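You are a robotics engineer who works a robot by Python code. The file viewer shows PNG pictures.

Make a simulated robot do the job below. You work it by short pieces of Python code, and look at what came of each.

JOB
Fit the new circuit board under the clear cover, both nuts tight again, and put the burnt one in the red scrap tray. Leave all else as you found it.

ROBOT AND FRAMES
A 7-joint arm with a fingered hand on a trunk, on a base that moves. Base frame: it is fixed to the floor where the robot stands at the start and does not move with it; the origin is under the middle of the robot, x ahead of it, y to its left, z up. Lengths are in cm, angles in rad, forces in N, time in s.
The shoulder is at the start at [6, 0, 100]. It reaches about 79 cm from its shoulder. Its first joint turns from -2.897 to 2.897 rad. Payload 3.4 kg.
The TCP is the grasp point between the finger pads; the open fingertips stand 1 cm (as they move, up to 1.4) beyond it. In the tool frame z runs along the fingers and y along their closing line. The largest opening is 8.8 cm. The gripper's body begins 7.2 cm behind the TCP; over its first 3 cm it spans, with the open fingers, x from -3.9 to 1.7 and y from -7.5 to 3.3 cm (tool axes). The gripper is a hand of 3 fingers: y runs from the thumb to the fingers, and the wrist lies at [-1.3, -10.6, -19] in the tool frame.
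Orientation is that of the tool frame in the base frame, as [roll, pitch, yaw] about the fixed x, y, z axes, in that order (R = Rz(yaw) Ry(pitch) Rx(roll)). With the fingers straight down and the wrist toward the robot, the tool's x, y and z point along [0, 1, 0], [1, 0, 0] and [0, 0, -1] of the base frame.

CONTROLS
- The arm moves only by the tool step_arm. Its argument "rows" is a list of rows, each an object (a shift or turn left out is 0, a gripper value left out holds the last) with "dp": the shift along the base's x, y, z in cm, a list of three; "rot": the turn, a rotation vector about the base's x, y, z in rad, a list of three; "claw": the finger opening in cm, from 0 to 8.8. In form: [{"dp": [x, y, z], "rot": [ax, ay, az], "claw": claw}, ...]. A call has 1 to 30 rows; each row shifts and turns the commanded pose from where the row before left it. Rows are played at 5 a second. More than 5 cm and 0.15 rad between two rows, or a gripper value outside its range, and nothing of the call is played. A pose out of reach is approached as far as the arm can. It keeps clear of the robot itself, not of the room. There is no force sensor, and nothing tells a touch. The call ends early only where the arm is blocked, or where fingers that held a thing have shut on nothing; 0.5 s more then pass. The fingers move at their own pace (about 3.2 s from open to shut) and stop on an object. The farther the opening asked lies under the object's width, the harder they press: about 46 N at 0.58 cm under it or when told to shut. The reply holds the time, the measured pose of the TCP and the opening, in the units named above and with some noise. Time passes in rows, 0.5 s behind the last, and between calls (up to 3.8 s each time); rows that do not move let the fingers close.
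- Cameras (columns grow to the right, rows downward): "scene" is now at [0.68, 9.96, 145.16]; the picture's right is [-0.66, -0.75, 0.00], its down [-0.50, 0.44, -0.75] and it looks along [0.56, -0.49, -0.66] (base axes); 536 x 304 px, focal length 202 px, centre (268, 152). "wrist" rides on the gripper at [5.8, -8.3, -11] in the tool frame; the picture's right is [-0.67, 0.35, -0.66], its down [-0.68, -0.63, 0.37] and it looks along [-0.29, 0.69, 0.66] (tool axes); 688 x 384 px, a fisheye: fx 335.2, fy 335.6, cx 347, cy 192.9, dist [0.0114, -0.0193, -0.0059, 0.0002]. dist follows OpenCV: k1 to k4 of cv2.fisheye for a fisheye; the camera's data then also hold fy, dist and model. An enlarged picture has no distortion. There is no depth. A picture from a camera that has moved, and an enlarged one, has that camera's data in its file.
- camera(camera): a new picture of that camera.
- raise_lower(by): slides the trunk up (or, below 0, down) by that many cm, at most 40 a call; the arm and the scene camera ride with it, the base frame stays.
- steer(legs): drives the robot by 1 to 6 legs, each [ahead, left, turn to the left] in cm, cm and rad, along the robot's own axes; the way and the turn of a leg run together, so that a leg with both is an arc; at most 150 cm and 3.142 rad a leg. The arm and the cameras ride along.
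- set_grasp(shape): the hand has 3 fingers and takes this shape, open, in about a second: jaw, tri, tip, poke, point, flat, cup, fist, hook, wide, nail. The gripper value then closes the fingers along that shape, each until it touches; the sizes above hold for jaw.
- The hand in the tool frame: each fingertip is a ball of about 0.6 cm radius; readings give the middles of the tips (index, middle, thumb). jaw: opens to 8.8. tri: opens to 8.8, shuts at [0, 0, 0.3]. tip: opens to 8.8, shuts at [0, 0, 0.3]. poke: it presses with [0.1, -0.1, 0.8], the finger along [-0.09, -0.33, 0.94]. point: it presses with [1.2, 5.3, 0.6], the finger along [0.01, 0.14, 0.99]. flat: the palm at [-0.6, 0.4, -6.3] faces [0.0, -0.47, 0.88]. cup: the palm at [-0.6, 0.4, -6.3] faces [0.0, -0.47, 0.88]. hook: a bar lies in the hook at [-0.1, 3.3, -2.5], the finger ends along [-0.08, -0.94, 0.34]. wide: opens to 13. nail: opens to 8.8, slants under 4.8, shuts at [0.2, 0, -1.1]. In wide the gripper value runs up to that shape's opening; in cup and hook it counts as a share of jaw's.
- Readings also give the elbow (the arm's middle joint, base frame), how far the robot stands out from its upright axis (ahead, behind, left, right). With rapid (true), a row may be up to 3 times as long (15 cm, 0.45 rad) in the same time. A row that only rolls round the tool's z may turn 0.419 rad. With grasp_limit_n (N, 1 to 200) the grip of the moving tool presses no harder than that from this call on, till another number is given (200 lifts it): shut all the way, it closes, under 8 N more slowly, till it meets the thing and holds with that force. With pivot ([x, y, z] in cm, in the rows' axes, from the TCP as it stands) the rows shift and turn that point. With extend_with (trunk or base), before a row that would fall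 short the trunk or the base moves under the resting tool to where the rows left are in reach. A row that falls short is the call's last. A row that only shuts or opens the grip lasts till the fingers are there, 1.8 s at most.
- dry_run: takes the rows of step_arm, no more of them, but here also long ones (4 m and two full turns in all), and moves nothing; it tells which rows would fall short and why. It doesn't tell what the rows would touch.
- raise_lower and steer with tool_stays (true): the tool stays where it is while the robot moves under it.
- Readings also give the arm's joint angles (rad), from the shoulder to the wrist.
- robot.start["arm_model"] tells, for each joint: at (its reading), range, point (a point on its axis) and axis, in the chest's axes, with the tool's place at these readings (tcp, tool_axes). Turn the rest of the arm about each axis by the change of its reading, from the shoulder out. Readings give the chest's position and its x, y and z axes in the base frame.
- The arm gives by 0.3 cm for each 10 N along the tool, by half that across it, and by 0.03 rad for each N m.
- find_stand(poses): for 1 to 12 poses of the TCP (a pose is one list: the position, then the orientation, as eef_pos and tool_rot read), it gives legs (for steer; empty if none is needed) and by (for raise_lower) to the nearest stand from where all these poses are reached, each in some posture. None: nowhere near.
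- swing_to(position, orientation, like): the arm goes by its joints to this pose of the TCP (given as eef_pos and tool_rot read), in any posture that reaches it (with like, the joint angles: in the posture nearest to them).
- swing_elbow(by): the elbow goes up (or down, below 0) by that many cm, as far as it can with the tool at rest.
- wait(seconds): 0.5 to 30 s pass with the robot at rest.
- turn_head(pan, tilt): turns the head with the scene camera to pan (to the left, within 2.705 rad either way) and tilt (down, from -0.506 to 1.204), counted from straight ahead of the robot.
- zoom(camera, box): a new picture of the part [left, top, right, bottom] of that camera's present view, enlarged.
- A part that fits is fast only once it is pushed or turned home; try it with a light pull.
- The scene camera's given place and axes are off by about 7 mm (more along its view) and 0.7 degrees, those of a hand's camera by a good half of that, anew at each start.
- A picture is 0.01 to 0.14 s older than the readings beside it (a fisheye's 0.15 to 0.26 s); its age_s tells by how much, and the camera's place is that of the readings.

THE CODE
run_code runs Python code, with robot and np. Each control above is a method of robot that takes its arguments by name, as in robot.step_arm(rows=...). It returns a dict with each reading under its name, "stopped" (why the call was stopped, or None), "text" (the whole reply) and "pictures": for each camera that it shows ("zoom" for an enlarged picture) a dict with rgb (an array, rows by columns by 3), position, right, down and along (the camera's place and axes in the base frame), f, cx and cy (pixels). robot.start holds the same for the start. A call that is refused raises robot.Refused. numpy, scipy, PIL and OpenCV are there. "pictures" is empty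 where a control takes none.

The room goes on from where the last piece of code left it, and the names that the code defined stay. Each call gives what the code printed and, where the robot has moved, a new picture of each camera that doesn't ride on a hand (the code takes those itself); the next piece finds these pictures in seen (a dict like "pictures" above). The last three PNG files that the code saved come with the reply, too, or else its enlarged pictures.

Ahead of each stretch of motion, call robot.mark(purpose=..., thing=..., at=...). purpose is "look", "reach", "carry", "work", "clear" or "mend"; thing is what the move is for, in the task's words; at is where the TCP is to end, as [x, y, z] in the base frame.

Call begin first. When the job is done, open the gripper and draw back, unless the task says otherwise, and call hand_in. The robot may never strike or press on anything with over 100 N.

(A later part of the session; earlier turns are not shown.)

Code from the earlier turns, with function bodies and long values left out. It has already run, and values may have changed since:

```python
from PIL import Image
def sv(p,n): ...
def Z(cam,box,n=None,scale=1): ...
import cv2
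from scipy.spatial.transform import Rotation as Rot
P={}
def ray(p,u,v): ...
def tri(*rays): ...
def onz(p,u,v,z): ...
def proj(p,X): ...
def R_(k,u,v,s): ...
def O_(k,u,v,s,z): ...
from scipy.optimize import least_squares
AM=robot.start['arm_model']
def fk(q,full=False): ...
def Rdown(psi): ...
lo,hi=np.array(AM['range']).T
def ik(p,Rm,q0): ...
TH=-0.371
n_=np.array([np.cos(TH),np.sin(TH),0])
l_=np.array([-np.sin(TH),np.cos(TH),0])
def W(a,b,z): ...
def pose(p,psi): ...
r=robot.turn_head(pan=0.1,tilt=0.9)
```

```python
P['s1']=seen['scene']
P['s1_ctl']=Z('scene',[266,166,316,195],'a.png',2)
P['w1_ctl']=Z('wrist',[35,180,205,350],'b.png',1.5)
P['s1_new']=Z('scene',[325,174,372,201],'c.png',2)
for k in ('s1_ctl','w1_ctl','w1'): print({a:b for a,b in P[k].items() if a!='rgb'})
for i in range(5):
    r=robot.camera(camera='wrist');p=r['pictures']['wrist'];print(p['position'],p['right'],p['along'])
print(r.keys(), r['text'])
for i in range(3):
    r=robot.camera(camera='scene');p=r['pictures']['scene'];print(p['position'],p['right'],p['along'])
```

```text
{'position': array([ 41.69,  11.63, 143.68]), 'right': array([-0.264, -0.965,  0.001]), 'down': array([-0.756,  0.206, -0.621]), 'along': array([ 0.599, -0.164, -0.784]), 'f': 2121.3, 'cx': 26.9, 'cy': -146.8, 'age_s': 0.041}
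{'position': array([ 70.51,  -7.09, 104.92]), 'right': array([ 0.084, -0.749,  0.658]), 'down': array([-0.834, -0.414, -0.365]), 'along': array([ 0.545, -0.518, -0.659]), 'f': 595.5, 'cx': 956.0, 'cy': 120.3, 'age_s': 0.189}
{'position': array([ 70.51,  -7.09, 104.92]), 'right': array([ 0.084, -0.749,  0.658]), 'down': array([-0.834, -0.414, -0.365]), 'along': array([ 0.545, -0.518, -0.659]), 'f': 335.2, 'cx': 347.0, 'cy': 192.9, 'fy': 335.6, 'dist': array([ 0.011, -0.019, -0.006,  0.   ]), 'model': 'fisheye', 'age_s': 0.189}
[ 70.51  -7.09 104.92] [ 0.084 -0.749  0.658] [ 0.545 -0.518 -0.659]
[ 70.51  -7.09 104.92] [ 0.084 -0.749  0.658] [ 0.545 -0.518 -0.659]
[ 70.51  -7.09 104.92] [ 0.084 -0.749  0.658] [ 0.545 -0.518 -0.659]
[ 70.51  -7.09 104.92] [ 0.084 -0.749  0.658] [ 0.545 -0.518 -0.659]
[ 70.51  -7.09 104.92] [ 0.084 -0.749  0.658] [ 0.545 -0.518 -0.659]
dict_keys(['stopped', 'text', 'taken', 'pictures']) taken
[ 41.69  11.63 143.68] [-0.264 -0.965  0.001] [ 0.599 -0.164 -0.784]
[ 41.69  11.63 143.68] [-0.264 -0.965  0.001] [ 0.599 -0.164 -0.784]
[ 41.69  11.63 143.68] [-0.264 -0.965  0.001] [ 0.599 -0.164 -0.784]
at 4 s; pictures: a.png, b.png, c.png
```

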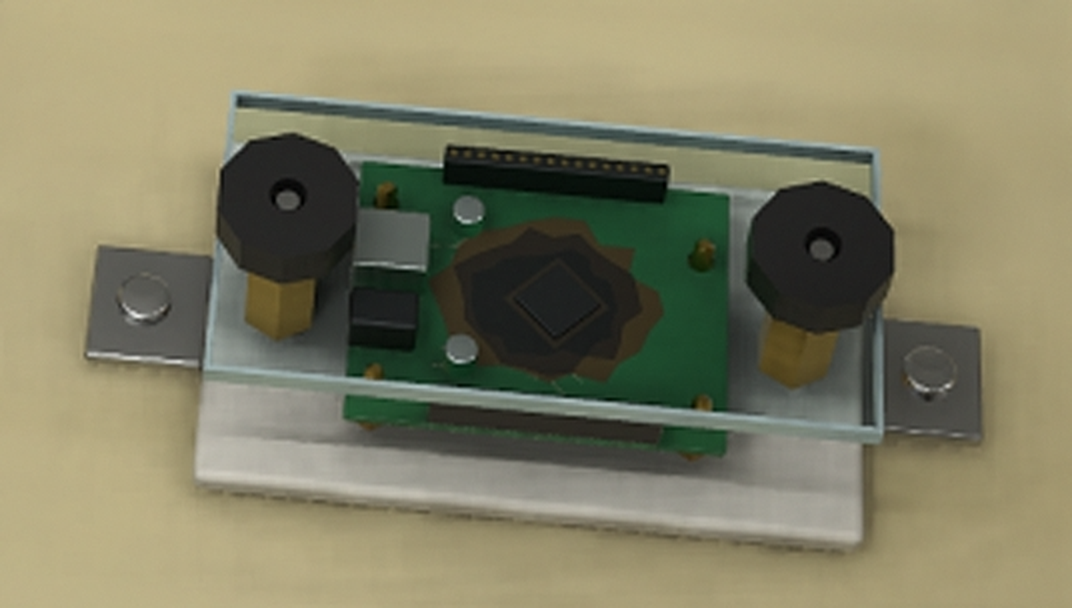

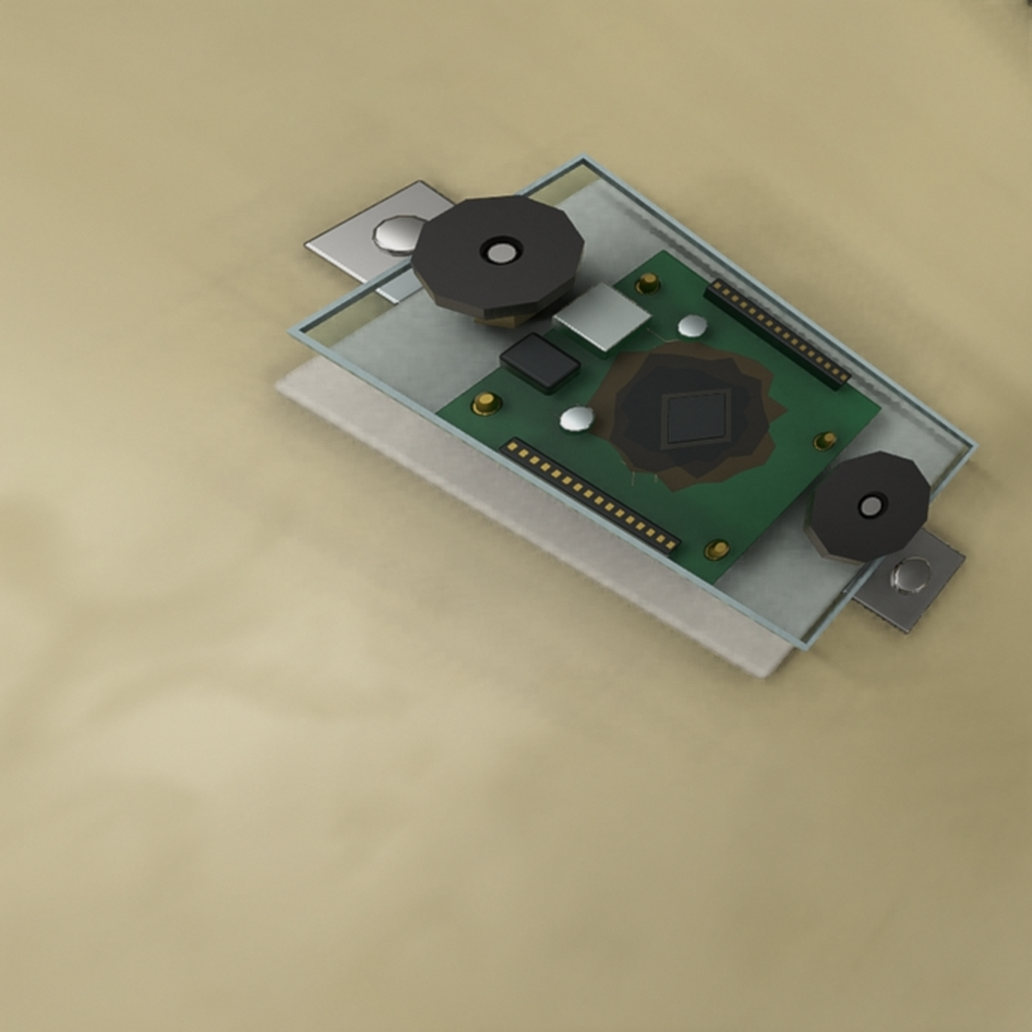

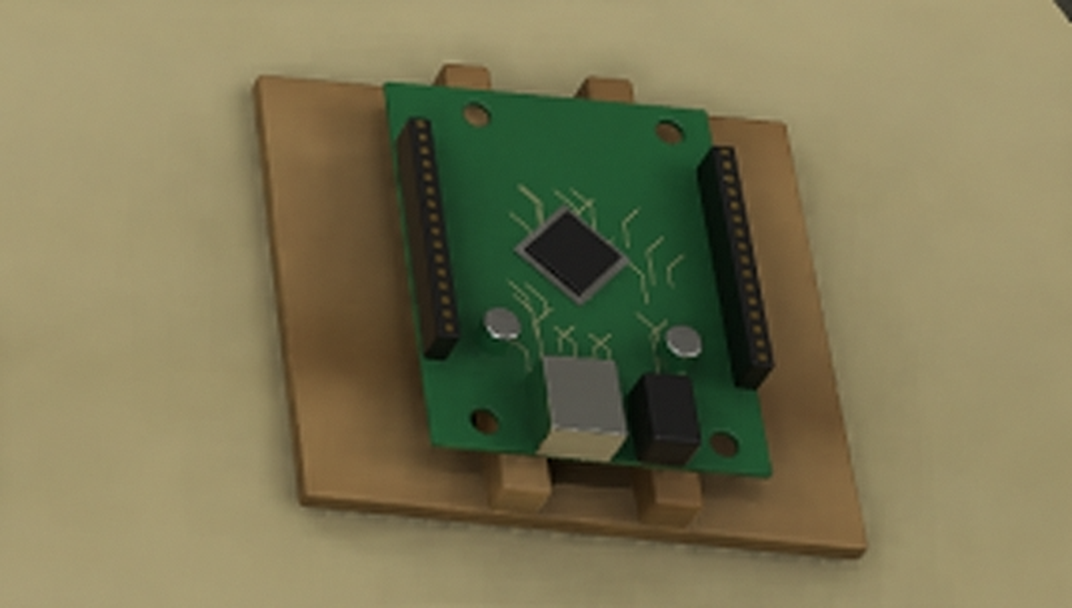

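```python
RW=np.stack([n_,l_,[0,0,1.]],1)   # table(a,b,z)->base
def A_(X): return np.asarray(X)@RW
def B_(x): return np.asarray(x,float)@RW.T
obs={'nutL':dict(w0_ctl=(515,260),w1_ctl=(502,250),s1_ctl=(288,193)),
'nutR':dict(w0_ctl=(772,706),w1_ctl=(873,504),s1_ctl=(823,242)),
'tabLn':dict(w0_ctl=(226,225),w1_ctl=(304,244),s1_ctl=(85,356)),
'tabLf':dict(w0_ctl=(296,202),w1_ctl=(420,180),s1_ctl=(99,245)),
'covNL':dict(w0_ctl=(351,269),w1_ctl=(288,330),s1_ctl=(204,362)),
'pinNL':dict(w0_ctl=(417,432),w1_ctl=(484,400),s1_ctl=(373,367)),
'covFL':dict(w1_ctl=(584,153),s1_ctl=(232,90)),
'covFR':dict(w1_ctl=(980,446),s1_ctl=(879,148)),
'covNR':dict(w1_ctl=(807,650),s1_ctl=(884,428)),
}
for k,o in obs.items():
    rs={c:R_(c,*uv,2 if c[0]=='s' else 1.5) for c,uv in o.items()}
    s=k
    if 'w0_ctl' in rs:
        x,e=tri(rs['w0_ctl'],rs['w1_ctl']);s+=f' ww {A_(x)} {e[0]:.2f}'
    x,e=tri(rs['s1_ctl'],rs['w1_ctl']);s+=f' sw {A_(x)} {e[0]:.2f}'
    print(s)
def cur(cam): return robot.camera(camera=cam)['pictures'][cam]
def look(cam,x,h,full=None):
    p=full or cur(cam);X=B_(x);d=X-p['position'];d/=np.linalg.norm(d)
    e1=np.cross(d,p['down']);e1/=np.linalg.norm(e1);e2=np.cross(d,e1)
    t=np.linspace(0,2*np.pi,16,endpoint=False)
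    uv=proj(p,X+h*(np.outer(np.cos(t),e1)+np.outer(np.sin(t),e2)))
    H,Wd=p['rgb'].shape[:2]
    box=[int(max(0,uv[:,0].min())),int(max(0,uv[:,1].min())),int(min(Wd,uv[:,0].max()+1)),int(min(H,uv[:,1].max()+1))]
    return Z(cam,box)
def rect(p,c,z,h,N=1000,grid=1.0,name=None):
    # top view on plane z: up=+a, left=+b
    s=(np.arange(N)+.5-N/2)*2*h/N
    bb,aa=np.meshgrid(c[1]-s,c[0]-s)
    uv=proj(p,B_(np.stack([aa.ravel(),bb.ravel(),np.full(N*N,z)],1))).astype('float32')
    im=cv2.remap(np.asarray(p['rgb']).astype('uint8'),uv[:,0].reshape(N,N),uv[:,1].reshape(N,N),cv2.INTER_CUBIC)
    if name: Image.fromarray(im).save(name)
    return im
```

```text
nutL ww [73.764 26.069 78.419] 0.20 sw [73.462 25.589 81.011] 0.45
nutR ww [73.768 16.661 78.513] 0.22 sw [73.    16.867 82.21 ] 0.07
tabLn ww [72.569 29.548 74.061] 0.19 sw [72.491 28.974 76.423] 0.47
tabLf ww [74.881 29.523 74.122] 0.18 sw [74.641 28.926 76.636] 0.51
covNL ww [70.836 27.253 77.196] 0.20 sw [70.829 26.765 79.598] 0.46
pinNL ww [71.692 24.246 76.118] 0.19 sw [71.503 23.902 78.947] 0.38
covFL sw [76.196 26.726 79.758] 0.51
covFR sw [75.265 15.855 81.775] 0.05
covNR sw [70.542 15.676 80.505] 0.03
at 4 s; pictures: none, as the robot has not moved
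```

```python
RD={'0':robot.start}
RD['1']=dict(eef_pos=[76.26,-15.79,93.91],tool_rot=[3.14,0.001,1.203],fingertips=[[0.57,4.93,0.19],[-0.89,4.98,0.3],[0.0,-5.0,0.15]])
def TR(r): return np.array(r['eef_pos'],float),Rot.from_euler('xyz',r['tool_rot']).as_matrix()
for k,w in (('0','w0'),('1','w1')):
    t,Rm=TR(RD[k]);p=P[w]
    print((p['position']-t)@Rm,p['right']@Rm,p['down']@Rm,p['along']@Rm)
P['w1_L']=look('wrist',[73.8,25.5,77],4.4,P['w1']);P['w1_R']=look('wrist',[73.8,17,77],4.4,P['w1']);P['w1_M']=look('wrist',[73.8,21.3,76],4.6,P['w1'])
P['w1_rack']=Z('wrist',[28,5,130,100]);P['w1_tray']=Z('wrist',[410,325,510,384])
P['s1_rack']=Z('scene',[220,140,266,166])
t,Rm=TR(RD['1'])
def circ(p,X,rad,n=60):
    d=X-p['position'];D=np.linalg.norm(d);d/=D
    e1=np.cross(d,p['down']);e1/=np.linalg.norm(e1);e2=np.cross(d,e1);tt=np.linspace(0,2*np.pi,n)
    rr=rad*D/np.sqrt(D*D-rad*rad)
    return proj(p,X+rr*(np.outer(np.cos(tt),e1)+np.outer(np.sin(tt),e2)))
def draw(p,curves=(),pts=(),s=1.5,name=None):
    im=cv2.resize(np.asarray(p['rgb']).astype('uint8'),None,fx=s,fy=s,interpolation=cv2.INTER_CUBIC)
    for c in curves: cv2.polylines(im,[np.round((((np.array(c)+.5)*s-.5)*16)).astype('int32')],False,(255,0,0),1,cv2.LINE_AA,4)
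    for c in pts: cv2.circle(im,tuple(int(v) for v in np.round(((np.array(c)+.5)*s-.5)*16)),32,(255,0,255),-1,cv2.LINE_AA,4)
    if name: Image.fromarray(im).save(name)
    return im
tips=[t+Rm@np.array(f) for f in RD['1']['fingertips']]
P['w1_th']=look('wrist',A_(tips[2]),2.2,P['w1']);P['w1_ix']=look('wrist',A_(tips[0]),3,P['w1'])
draw(P['w1_th'],[circ(P['w1_th'],tips[2],.6)],name='a.png')
draw(P['w1_ix'],[circ(P['w1_ix'],x,.6) for x in tips[:2]],name='b.png')
draw(P['w1_M'],name='c.png');
```

```text
[  5.898  -8.125 -11.143] [-0.673  0.346 -0.654] [-0.683 -0.63   0.369] [-0.284  0.695  0.66 ]
[  6.04   -8.476 -11.03 ] [-0.669  0.348 -0.656] [-0.686 -0.63   0.365] [-0.287  0.694  0.66 ]
at 4 s; pictures: a.png, b.png, c.png
```

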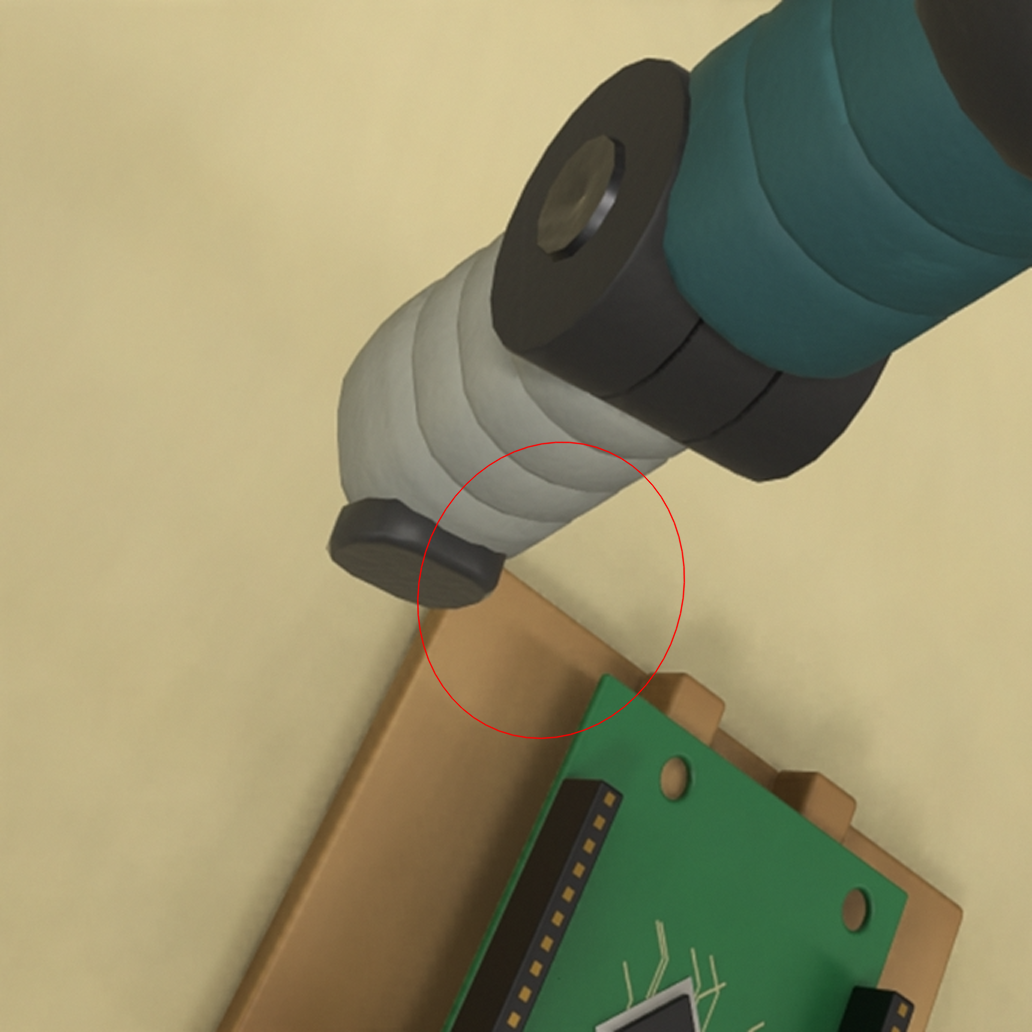

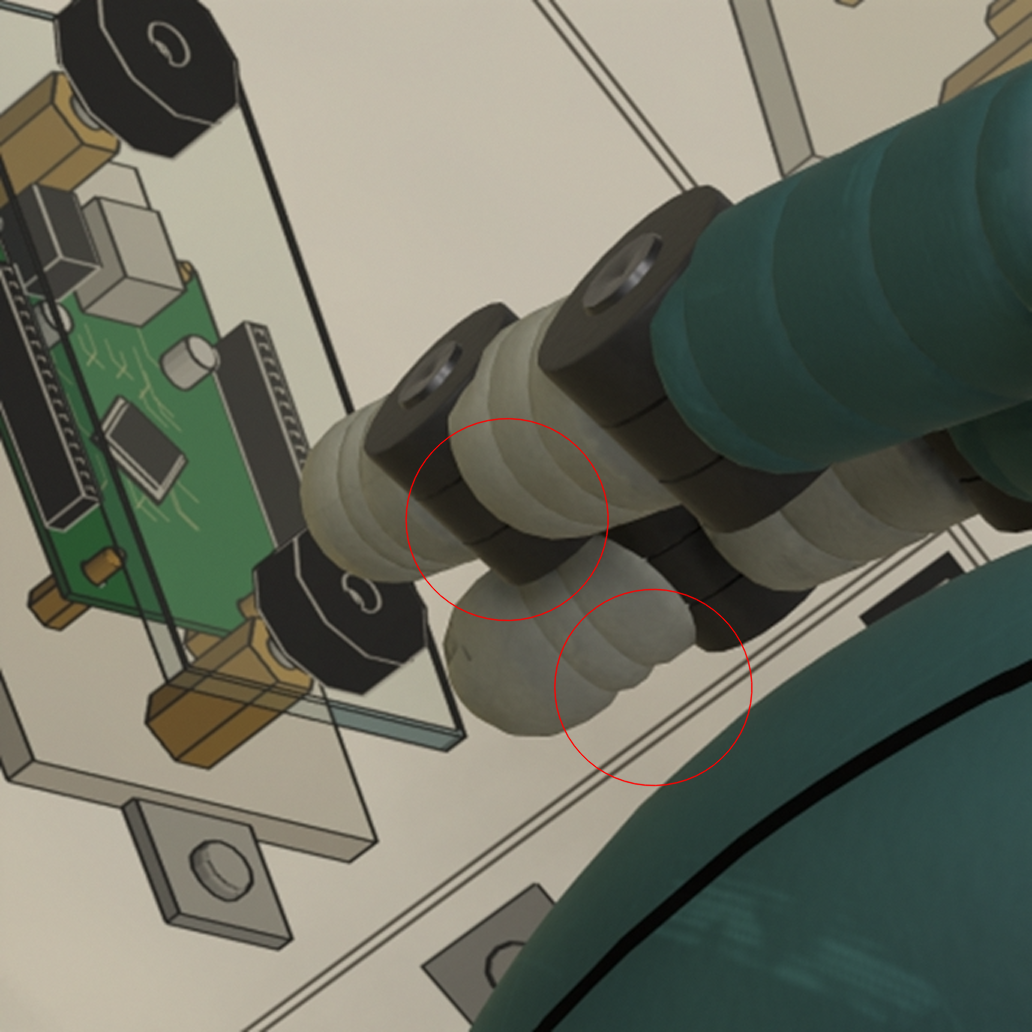

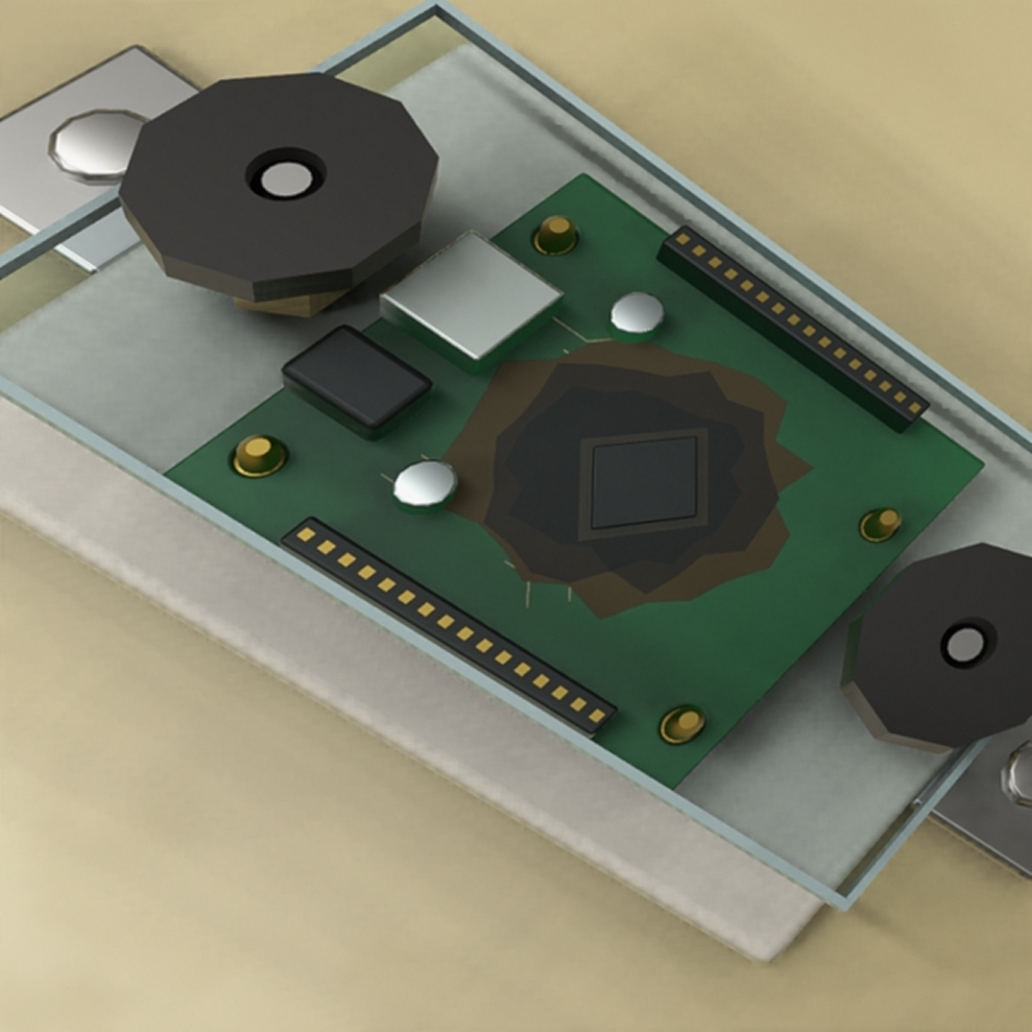

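```python
Z('scene',[240,200,424,304],'a.png',2)
print(A_(onz(P['s1'],300,229,74)), A_(onz(P['s1'],108,208,74)))
rect(P['w1_M'],[73.8,21.3],75.7,4,name='b.png')
draw(P['w1_rack'],name='c.png');
```

```text
[57.689 17.46  74.   ] [57.921 86.27  74.   ]
at 4 s; pictures: a.png, b.png, c.png
```

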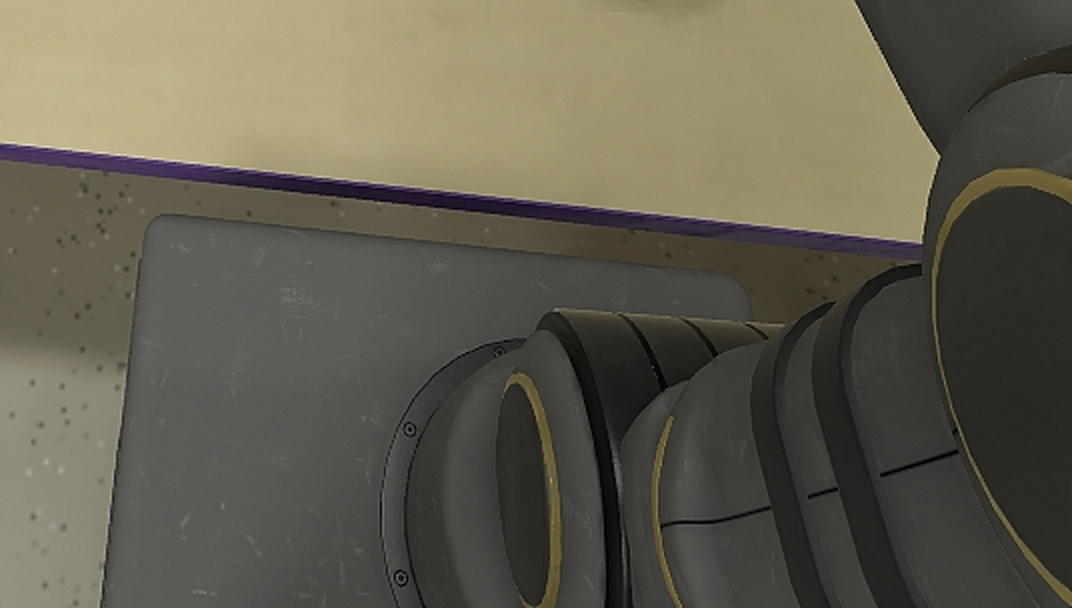

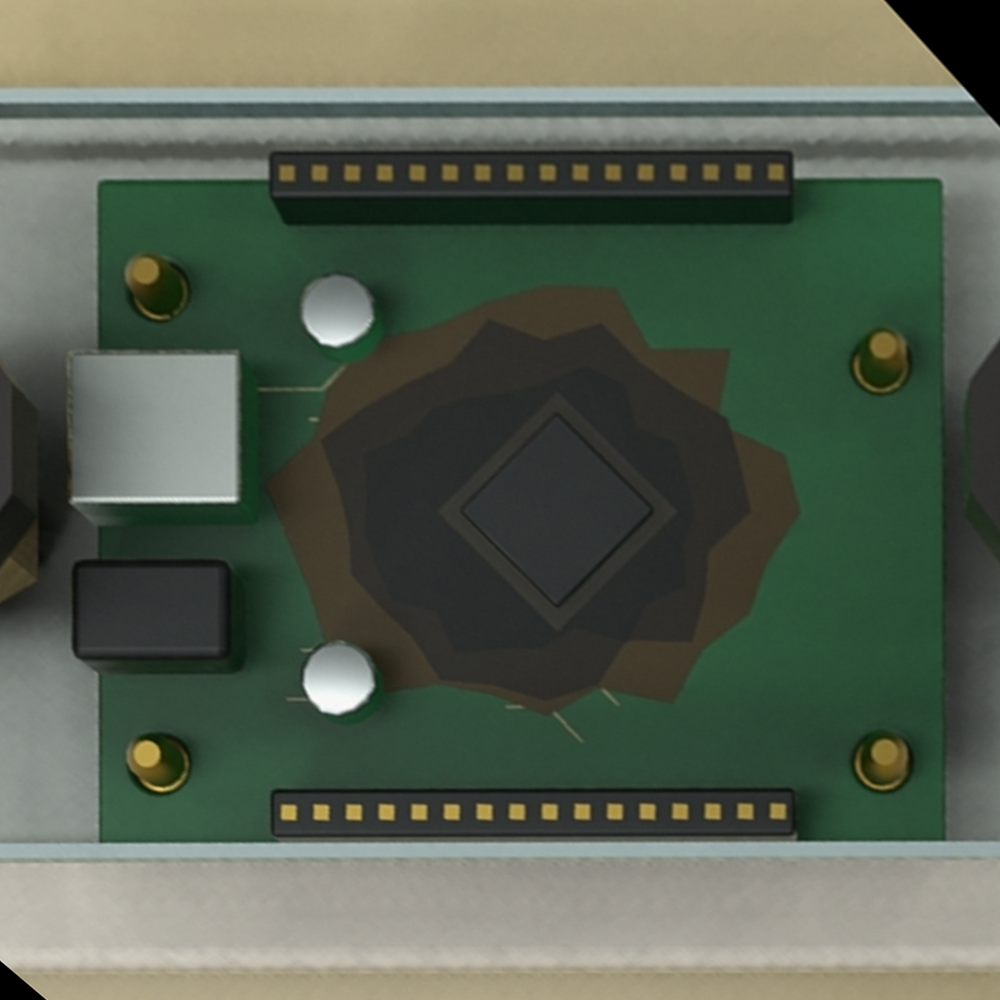

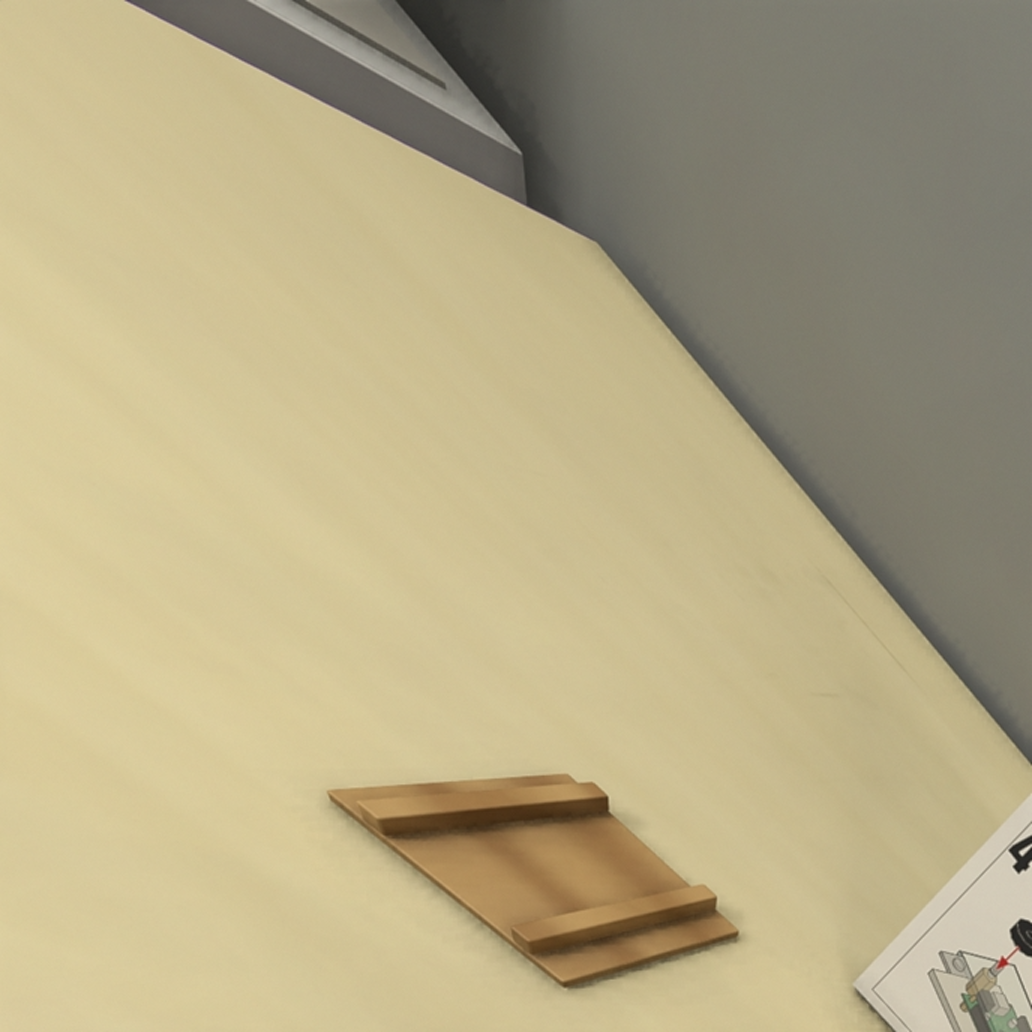

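```python
LOG=[]
class S: pass
S.p=A_([76.35,-15.83,93.87]);S.psi=0.003;S.claw=8.8
def rd(r):
    t,Rm=TR(r);y=Rm[:,1];psi=np.arctan2(y[1],y[0])-TH
    psi=S.psi+(psi-S.psi+np.pi)%(2*np.pi)-np.pi
    return A_(t),psi,A_(Rm[:,2])
def rep(r):
    x,psi,z=rd(r);S.r=r
    LOG.append(dict(cmd=S.p.copy(),psi=S.psi,r={k:v for k,v in r.items() if k!='pictures'}))
    print(f"t={r['clock']} cmd {S.p} {S.psi:.3f} | meas-cmd {x-S.p} {psi-S.psi:.3f} tilt {z[:2]} gap {r['finger_gap']} tips {r['fingertips']} q {r['joint angles']} chest {r['chest position'][2]} stop {r['stopped']}")
def mkrows(wps):
    # wps: list of (pos, psi, claw, n)
    rows=[];p=S.p.copy();psi=S.psi;c=S.claw
    for (p1,psi1,c1,n) in wps:
        p1=p.copy() if p1 is None else np.array(p1,float);psi1=psi if psi1 is None else psi1
        for i in range(n):
            row={'dp':[float(v) for v in B_((p1-p)/n)],'rot':[0,0,float((psi1-psi)/n)]}
            if c1 is not None: row['claw']=float(c1)
            rows.append(row)
        p,psi=p1,psi1;c=c if c1 is None else c1
    return rows,p,psi,c
def go(wps,**kw):
    rows,p,psi,c=mkrows(wps)
    r=robot.step_arm(rows=rows,**kw);S.p,S.psi,S.claw=p,psi,c;rep(r)
    if r['stopped']: print(r['text'])
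    return r
def dry(wps): print(robot.dry_run(rows=mkrows(wps)[0])['text'])
def mark(pur,thing,x): robot.mark(purpose=pur,thing=thing,at=[float(v) for v in B_(x)])
V={}
def view(k):
    V[k]=dict(cmd=S.p.copy(),psi=S.psi,r=LOG[-1]['r']);P['w'+k]=cur('wrist');P['s'+k]=cur('scene')
V['1']=dict(cmd=S.p.copy(),psi=S.psi,r=RD['1'])
mark('reach','right nut',[73.8,16.7,78.5])
r=robot.raise_lower(by=-13,tool_stays=True);rep(r);print(r['text'])
dry([([75,15.3,87],-1.0,4.4,8),([73.8,16.7,82],-2.0,None,8),([73.8,16.7,78.5],None,None,1),(None,2.4,None,12)])
```

```text
t=6.2 cmd [76.895 12.927 93.87 ] 0.003 | meas-cmd [-0.119  0.222  0.12 ] 0.000 tilt [ 0.002 -0.001] gap 8.8 tips [[0.57, 4.93, 0.19], [-0.89, 4.98, 0.3], [0.0, -5.0, 0.15]] q [-0.059, -0.274, 0.019, 1.953, -0.061, 0.817, 0.106] chest 86.95 stop None
clock: 6.2
eef_pos: [76.32, -15.58, 93.99]
tool_rot: [3.14, 0.001, 1.203]
finger_gap: 8.8
shape: jaw
fingertips: [[0.57, 4.93, 0.19], [-0.89, 4.98, 0.3], [0.0, -5.0, 0.15]]
joint angles: [-0.059, -0.274, 0.019, 1.953, -0.061, 0.817, 0.106]
elbow: [36.06, -4.35, 113.12]
trunk travel left (down, up): [-34.3, 24.7]
robot x, y, heading: [34.06, -3.03, -0.365]
stands out: [50.4, 26.0, 24.4, 26.7]
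chest position: [33.92, -3.16, 86.95]
chest axes: [[0.9337, -0.3581, 0.0006], [0.3581, 0.9337, -0.0006], [-0.0004, 0.0008, 1.0]]
head pan, tilt: [0.099, 0.902]
every row is in reach
fingertips at the last pose, as now bent (base frame): [[72.1, -6.9, 78.4], [73.4, -6.2, 78.3], [77.0, -15.6, 78.5]]
at 6 s; pictures: scene
```

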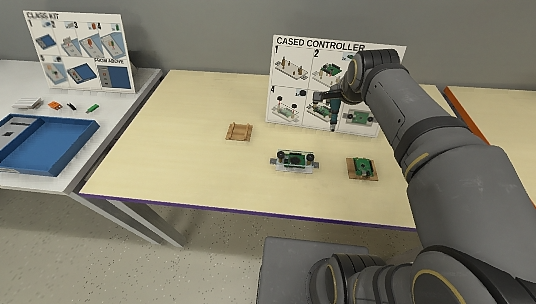

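```python
view('1b')
P['s1b_ctl']=look('scene',[73.8,21.3,76],5,P['s1b']);P['s1b_new']=Z('scene',[340,152,388,184]);P['s1b_rack']=Z('scene',[216,119,262,145])
P['w1b_M']=look('wrist',[73.8,21.3,76],4.6,P['w1b'])
go([([75,15.3,87],-1.0,4.4,8)])
view('2');sv(P['w2'],'a.png')
P['w2_L']=look('wrist',[73.8,25,77],4.4,P['w2']);P['w2_R']=look('wrist',[73.8,17.5,77],4.4,P['w2'])
draw(P['w2_L'],name='b.png');draw(P['w2_R'],name='c.png');
```

```text
t=8.4 cmd [75.  15.3 87. ] -1.000 | meas-cmd [-0.069  0.083  0.15 ] 0.001 tilt [ 0.006 -0.003] gap 4.28 tips [[0.51, 2.73, 0.31], [-0.9, 2.87, 0.34], [-0.02, -2.83, 0.16]] q [0.127, -0.059, 0.562, 1.962, -0.66, 1.213, 1.672] chest 86.96 stop None
at 8 s; pictures: scene, a.png, b.png, c.png
```

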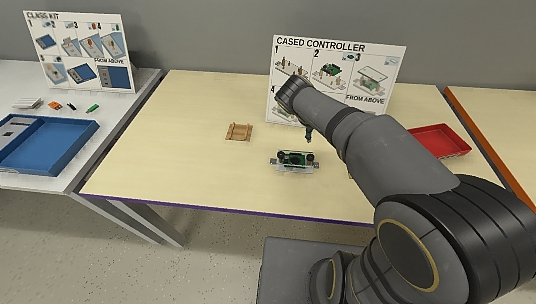

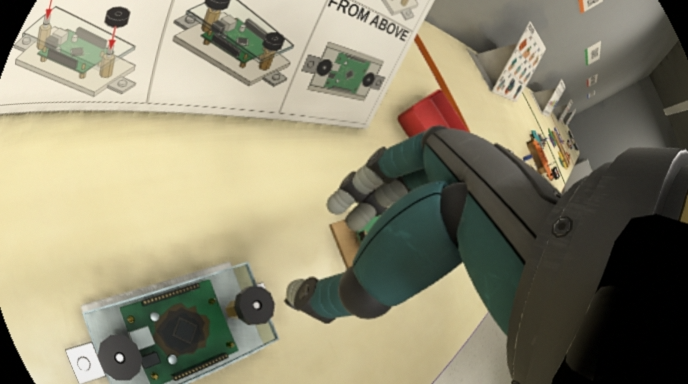

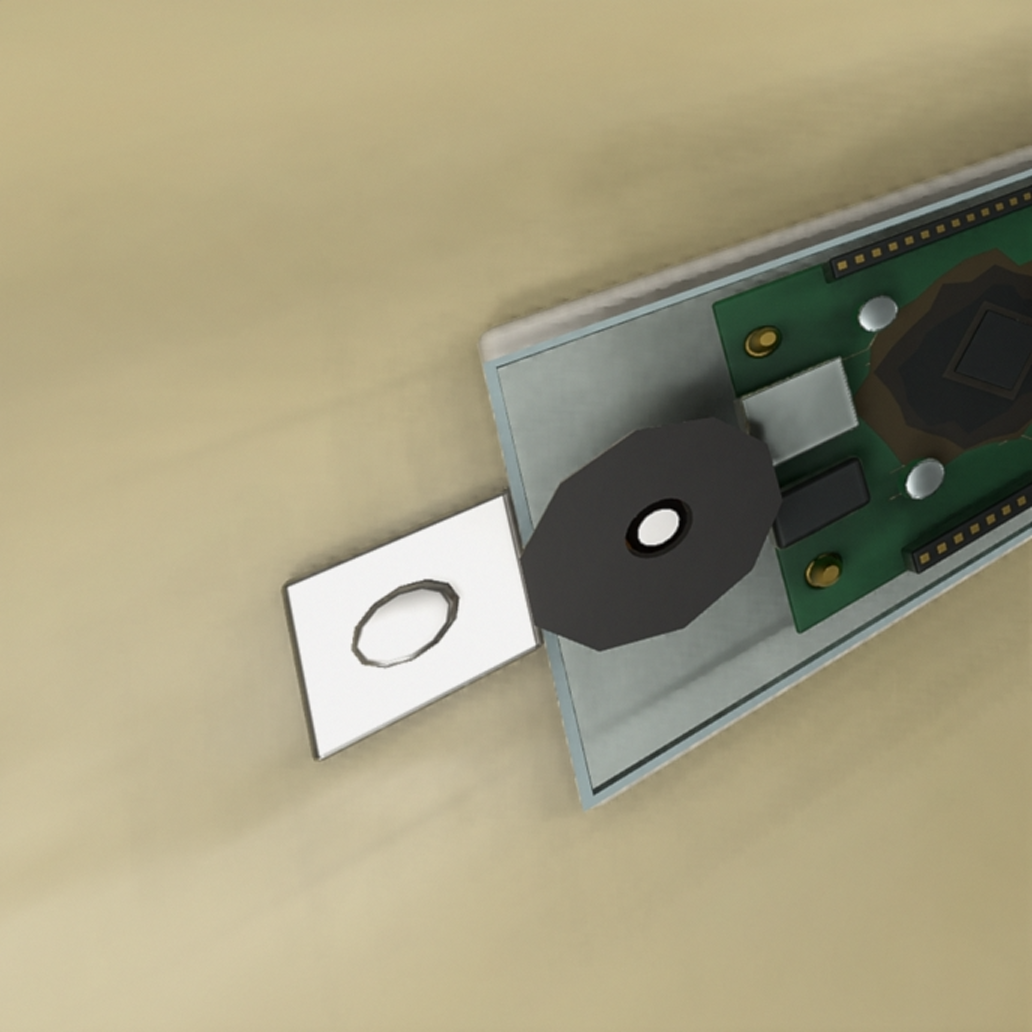

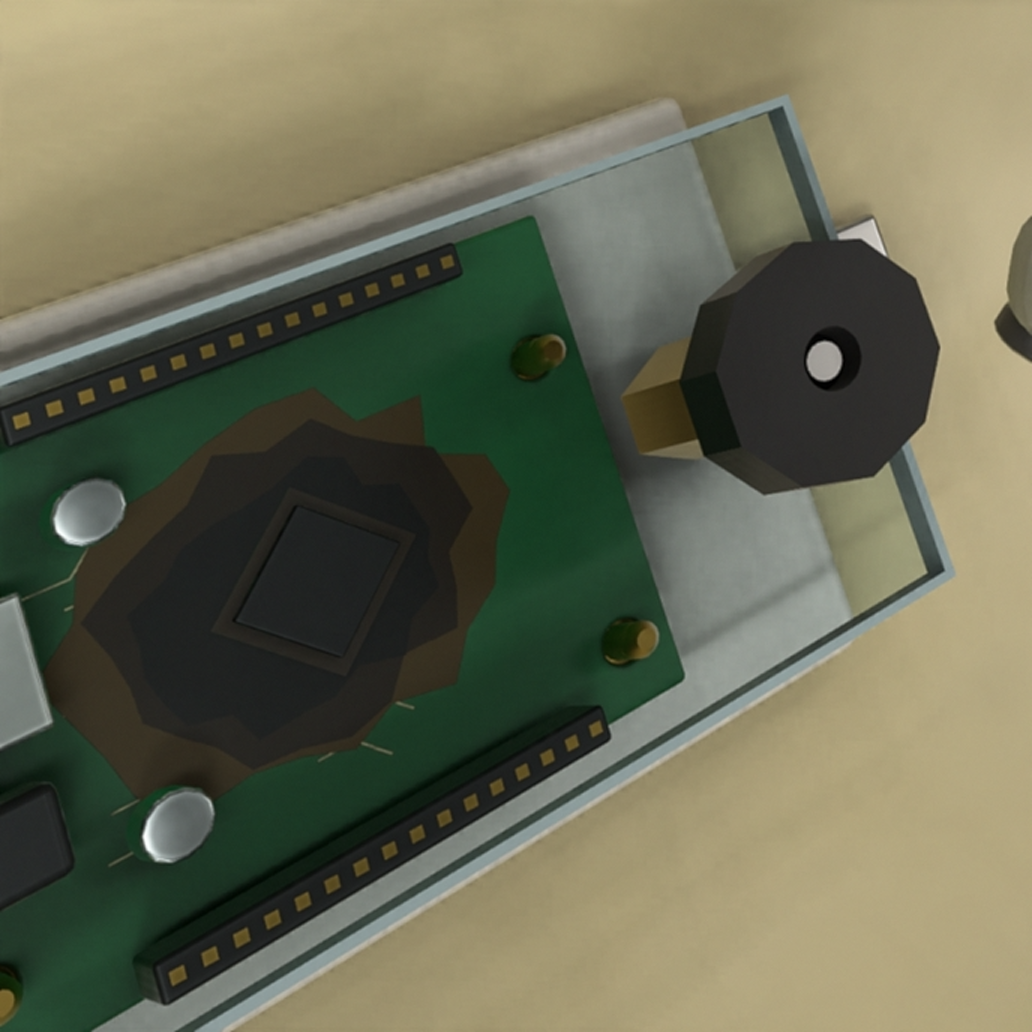

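```python
OBS=[]
def ob(k,s=1.5,**pts):
    for n,(u,v) in pts.items(): OBS.append((k,n,(u+.5)/s-.5,(v+.5)/s-.5))
ob('w1_M',studL=(287,180),studR=(965,645),pinFL=(559,227),pinFR=(888,519),pinNL=(258,448),pinNR=(688,719),hF0=(683,239),hF15=(915,408),hN0=(306,534),hN15=(597,716),brdFL=(583,173),brdFR=(985,464),covNR=(847,911),tabLf=(136,45))
ob('w1_ctl',covFL=(584,153),covFR=(980,446),covNL=(288,330),tabLn=(304,244))
ob('w2_L',studL=(658,526),pinFL=(768,339),pinNL=(829,572),brdFL=(714,303),covFL=(484,364),covNL=(587,810),tabLf=(284,584),tabLn=(317,761))
ob('w2_R',studR=(824,360),pinFR=(553,350),pinNR=(645,638),hF0=(21,420),hF15=(448,262),hN0=(177,974),hN15=(596,728),brdFR=(535,215),covFR=(788,94),covNR=(956,574))
X={}
for n in sorted({o[1] for o in OBS}):
    x,e=tri(*[ray(P[k],u,v) for k,m,u,v in OBS if m==n]);X[n]=A_(x);print(n,X[n],round(e[0],3))
def tipsW(r):
    t,Rm=TR(r);return [t+Rm@np.array(f) for f in r['fingertips']]
tips=tipsW(S.r)
P['w2_th']=look('wrist',A_(tips[2]),2.5,P['w2']);P['w2_ix']=look('wrist',A_(tips[0]),3,P['w2'])
P['s2_ctl']=look('scene',[74.5,19,81],7,P['s2']);P['s2_tray']=Z('scene',[400,115,480,165])
draw(P['w2_th'],[circ(P['w2_th'],tips[2],.6)],name='a.png')
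draw(P['w2_ix'],[circ(P['w2_ix'],x,.6) for x in tips[:2]],name='b.png')
draw(P['s2_ctl'],[circ(P['s2_ctl'],x,.6) for x in tips],s=2,name='c.png');
```

```text
brdFL [76.003 24.003 77.586] 0.23
brdFR [76.031 17.751 77.432] 0.166
covFL [76.203 26.315 79.177] 0.234
covFR [76.276 15.335 78.797] 0.126
covNL [70.844 26.369 78.79 ] 0.27
covNR [70.84  15.276 78.581] 0.175
hF0 [75.847 22.509 78.336] 0.205
hF15 [75.856 18.974 78.246] 0.169
hN0 [71.237 22.503 77.996] 0.241
hN15 [71.233 18.923 77.946] 0.207
pinFL [75.204 23.564 78.029] 0.221
pinFR [74.671 18.17  77.855] 0.178
pinNL [71.698 23.581 77.694] 0.249
pinNR [71.703 18.155 77.704] 0.2
studL [73.559 25.243 79.917] 0.25
studR [73.572 16.472 79.765] 0.164
tabLf [74.622 28.457 76.082] 0.28
tabLn [72.469 28.498 75.912] 0.281
at 8 s; pictures: a.png, b.png, c.png
```

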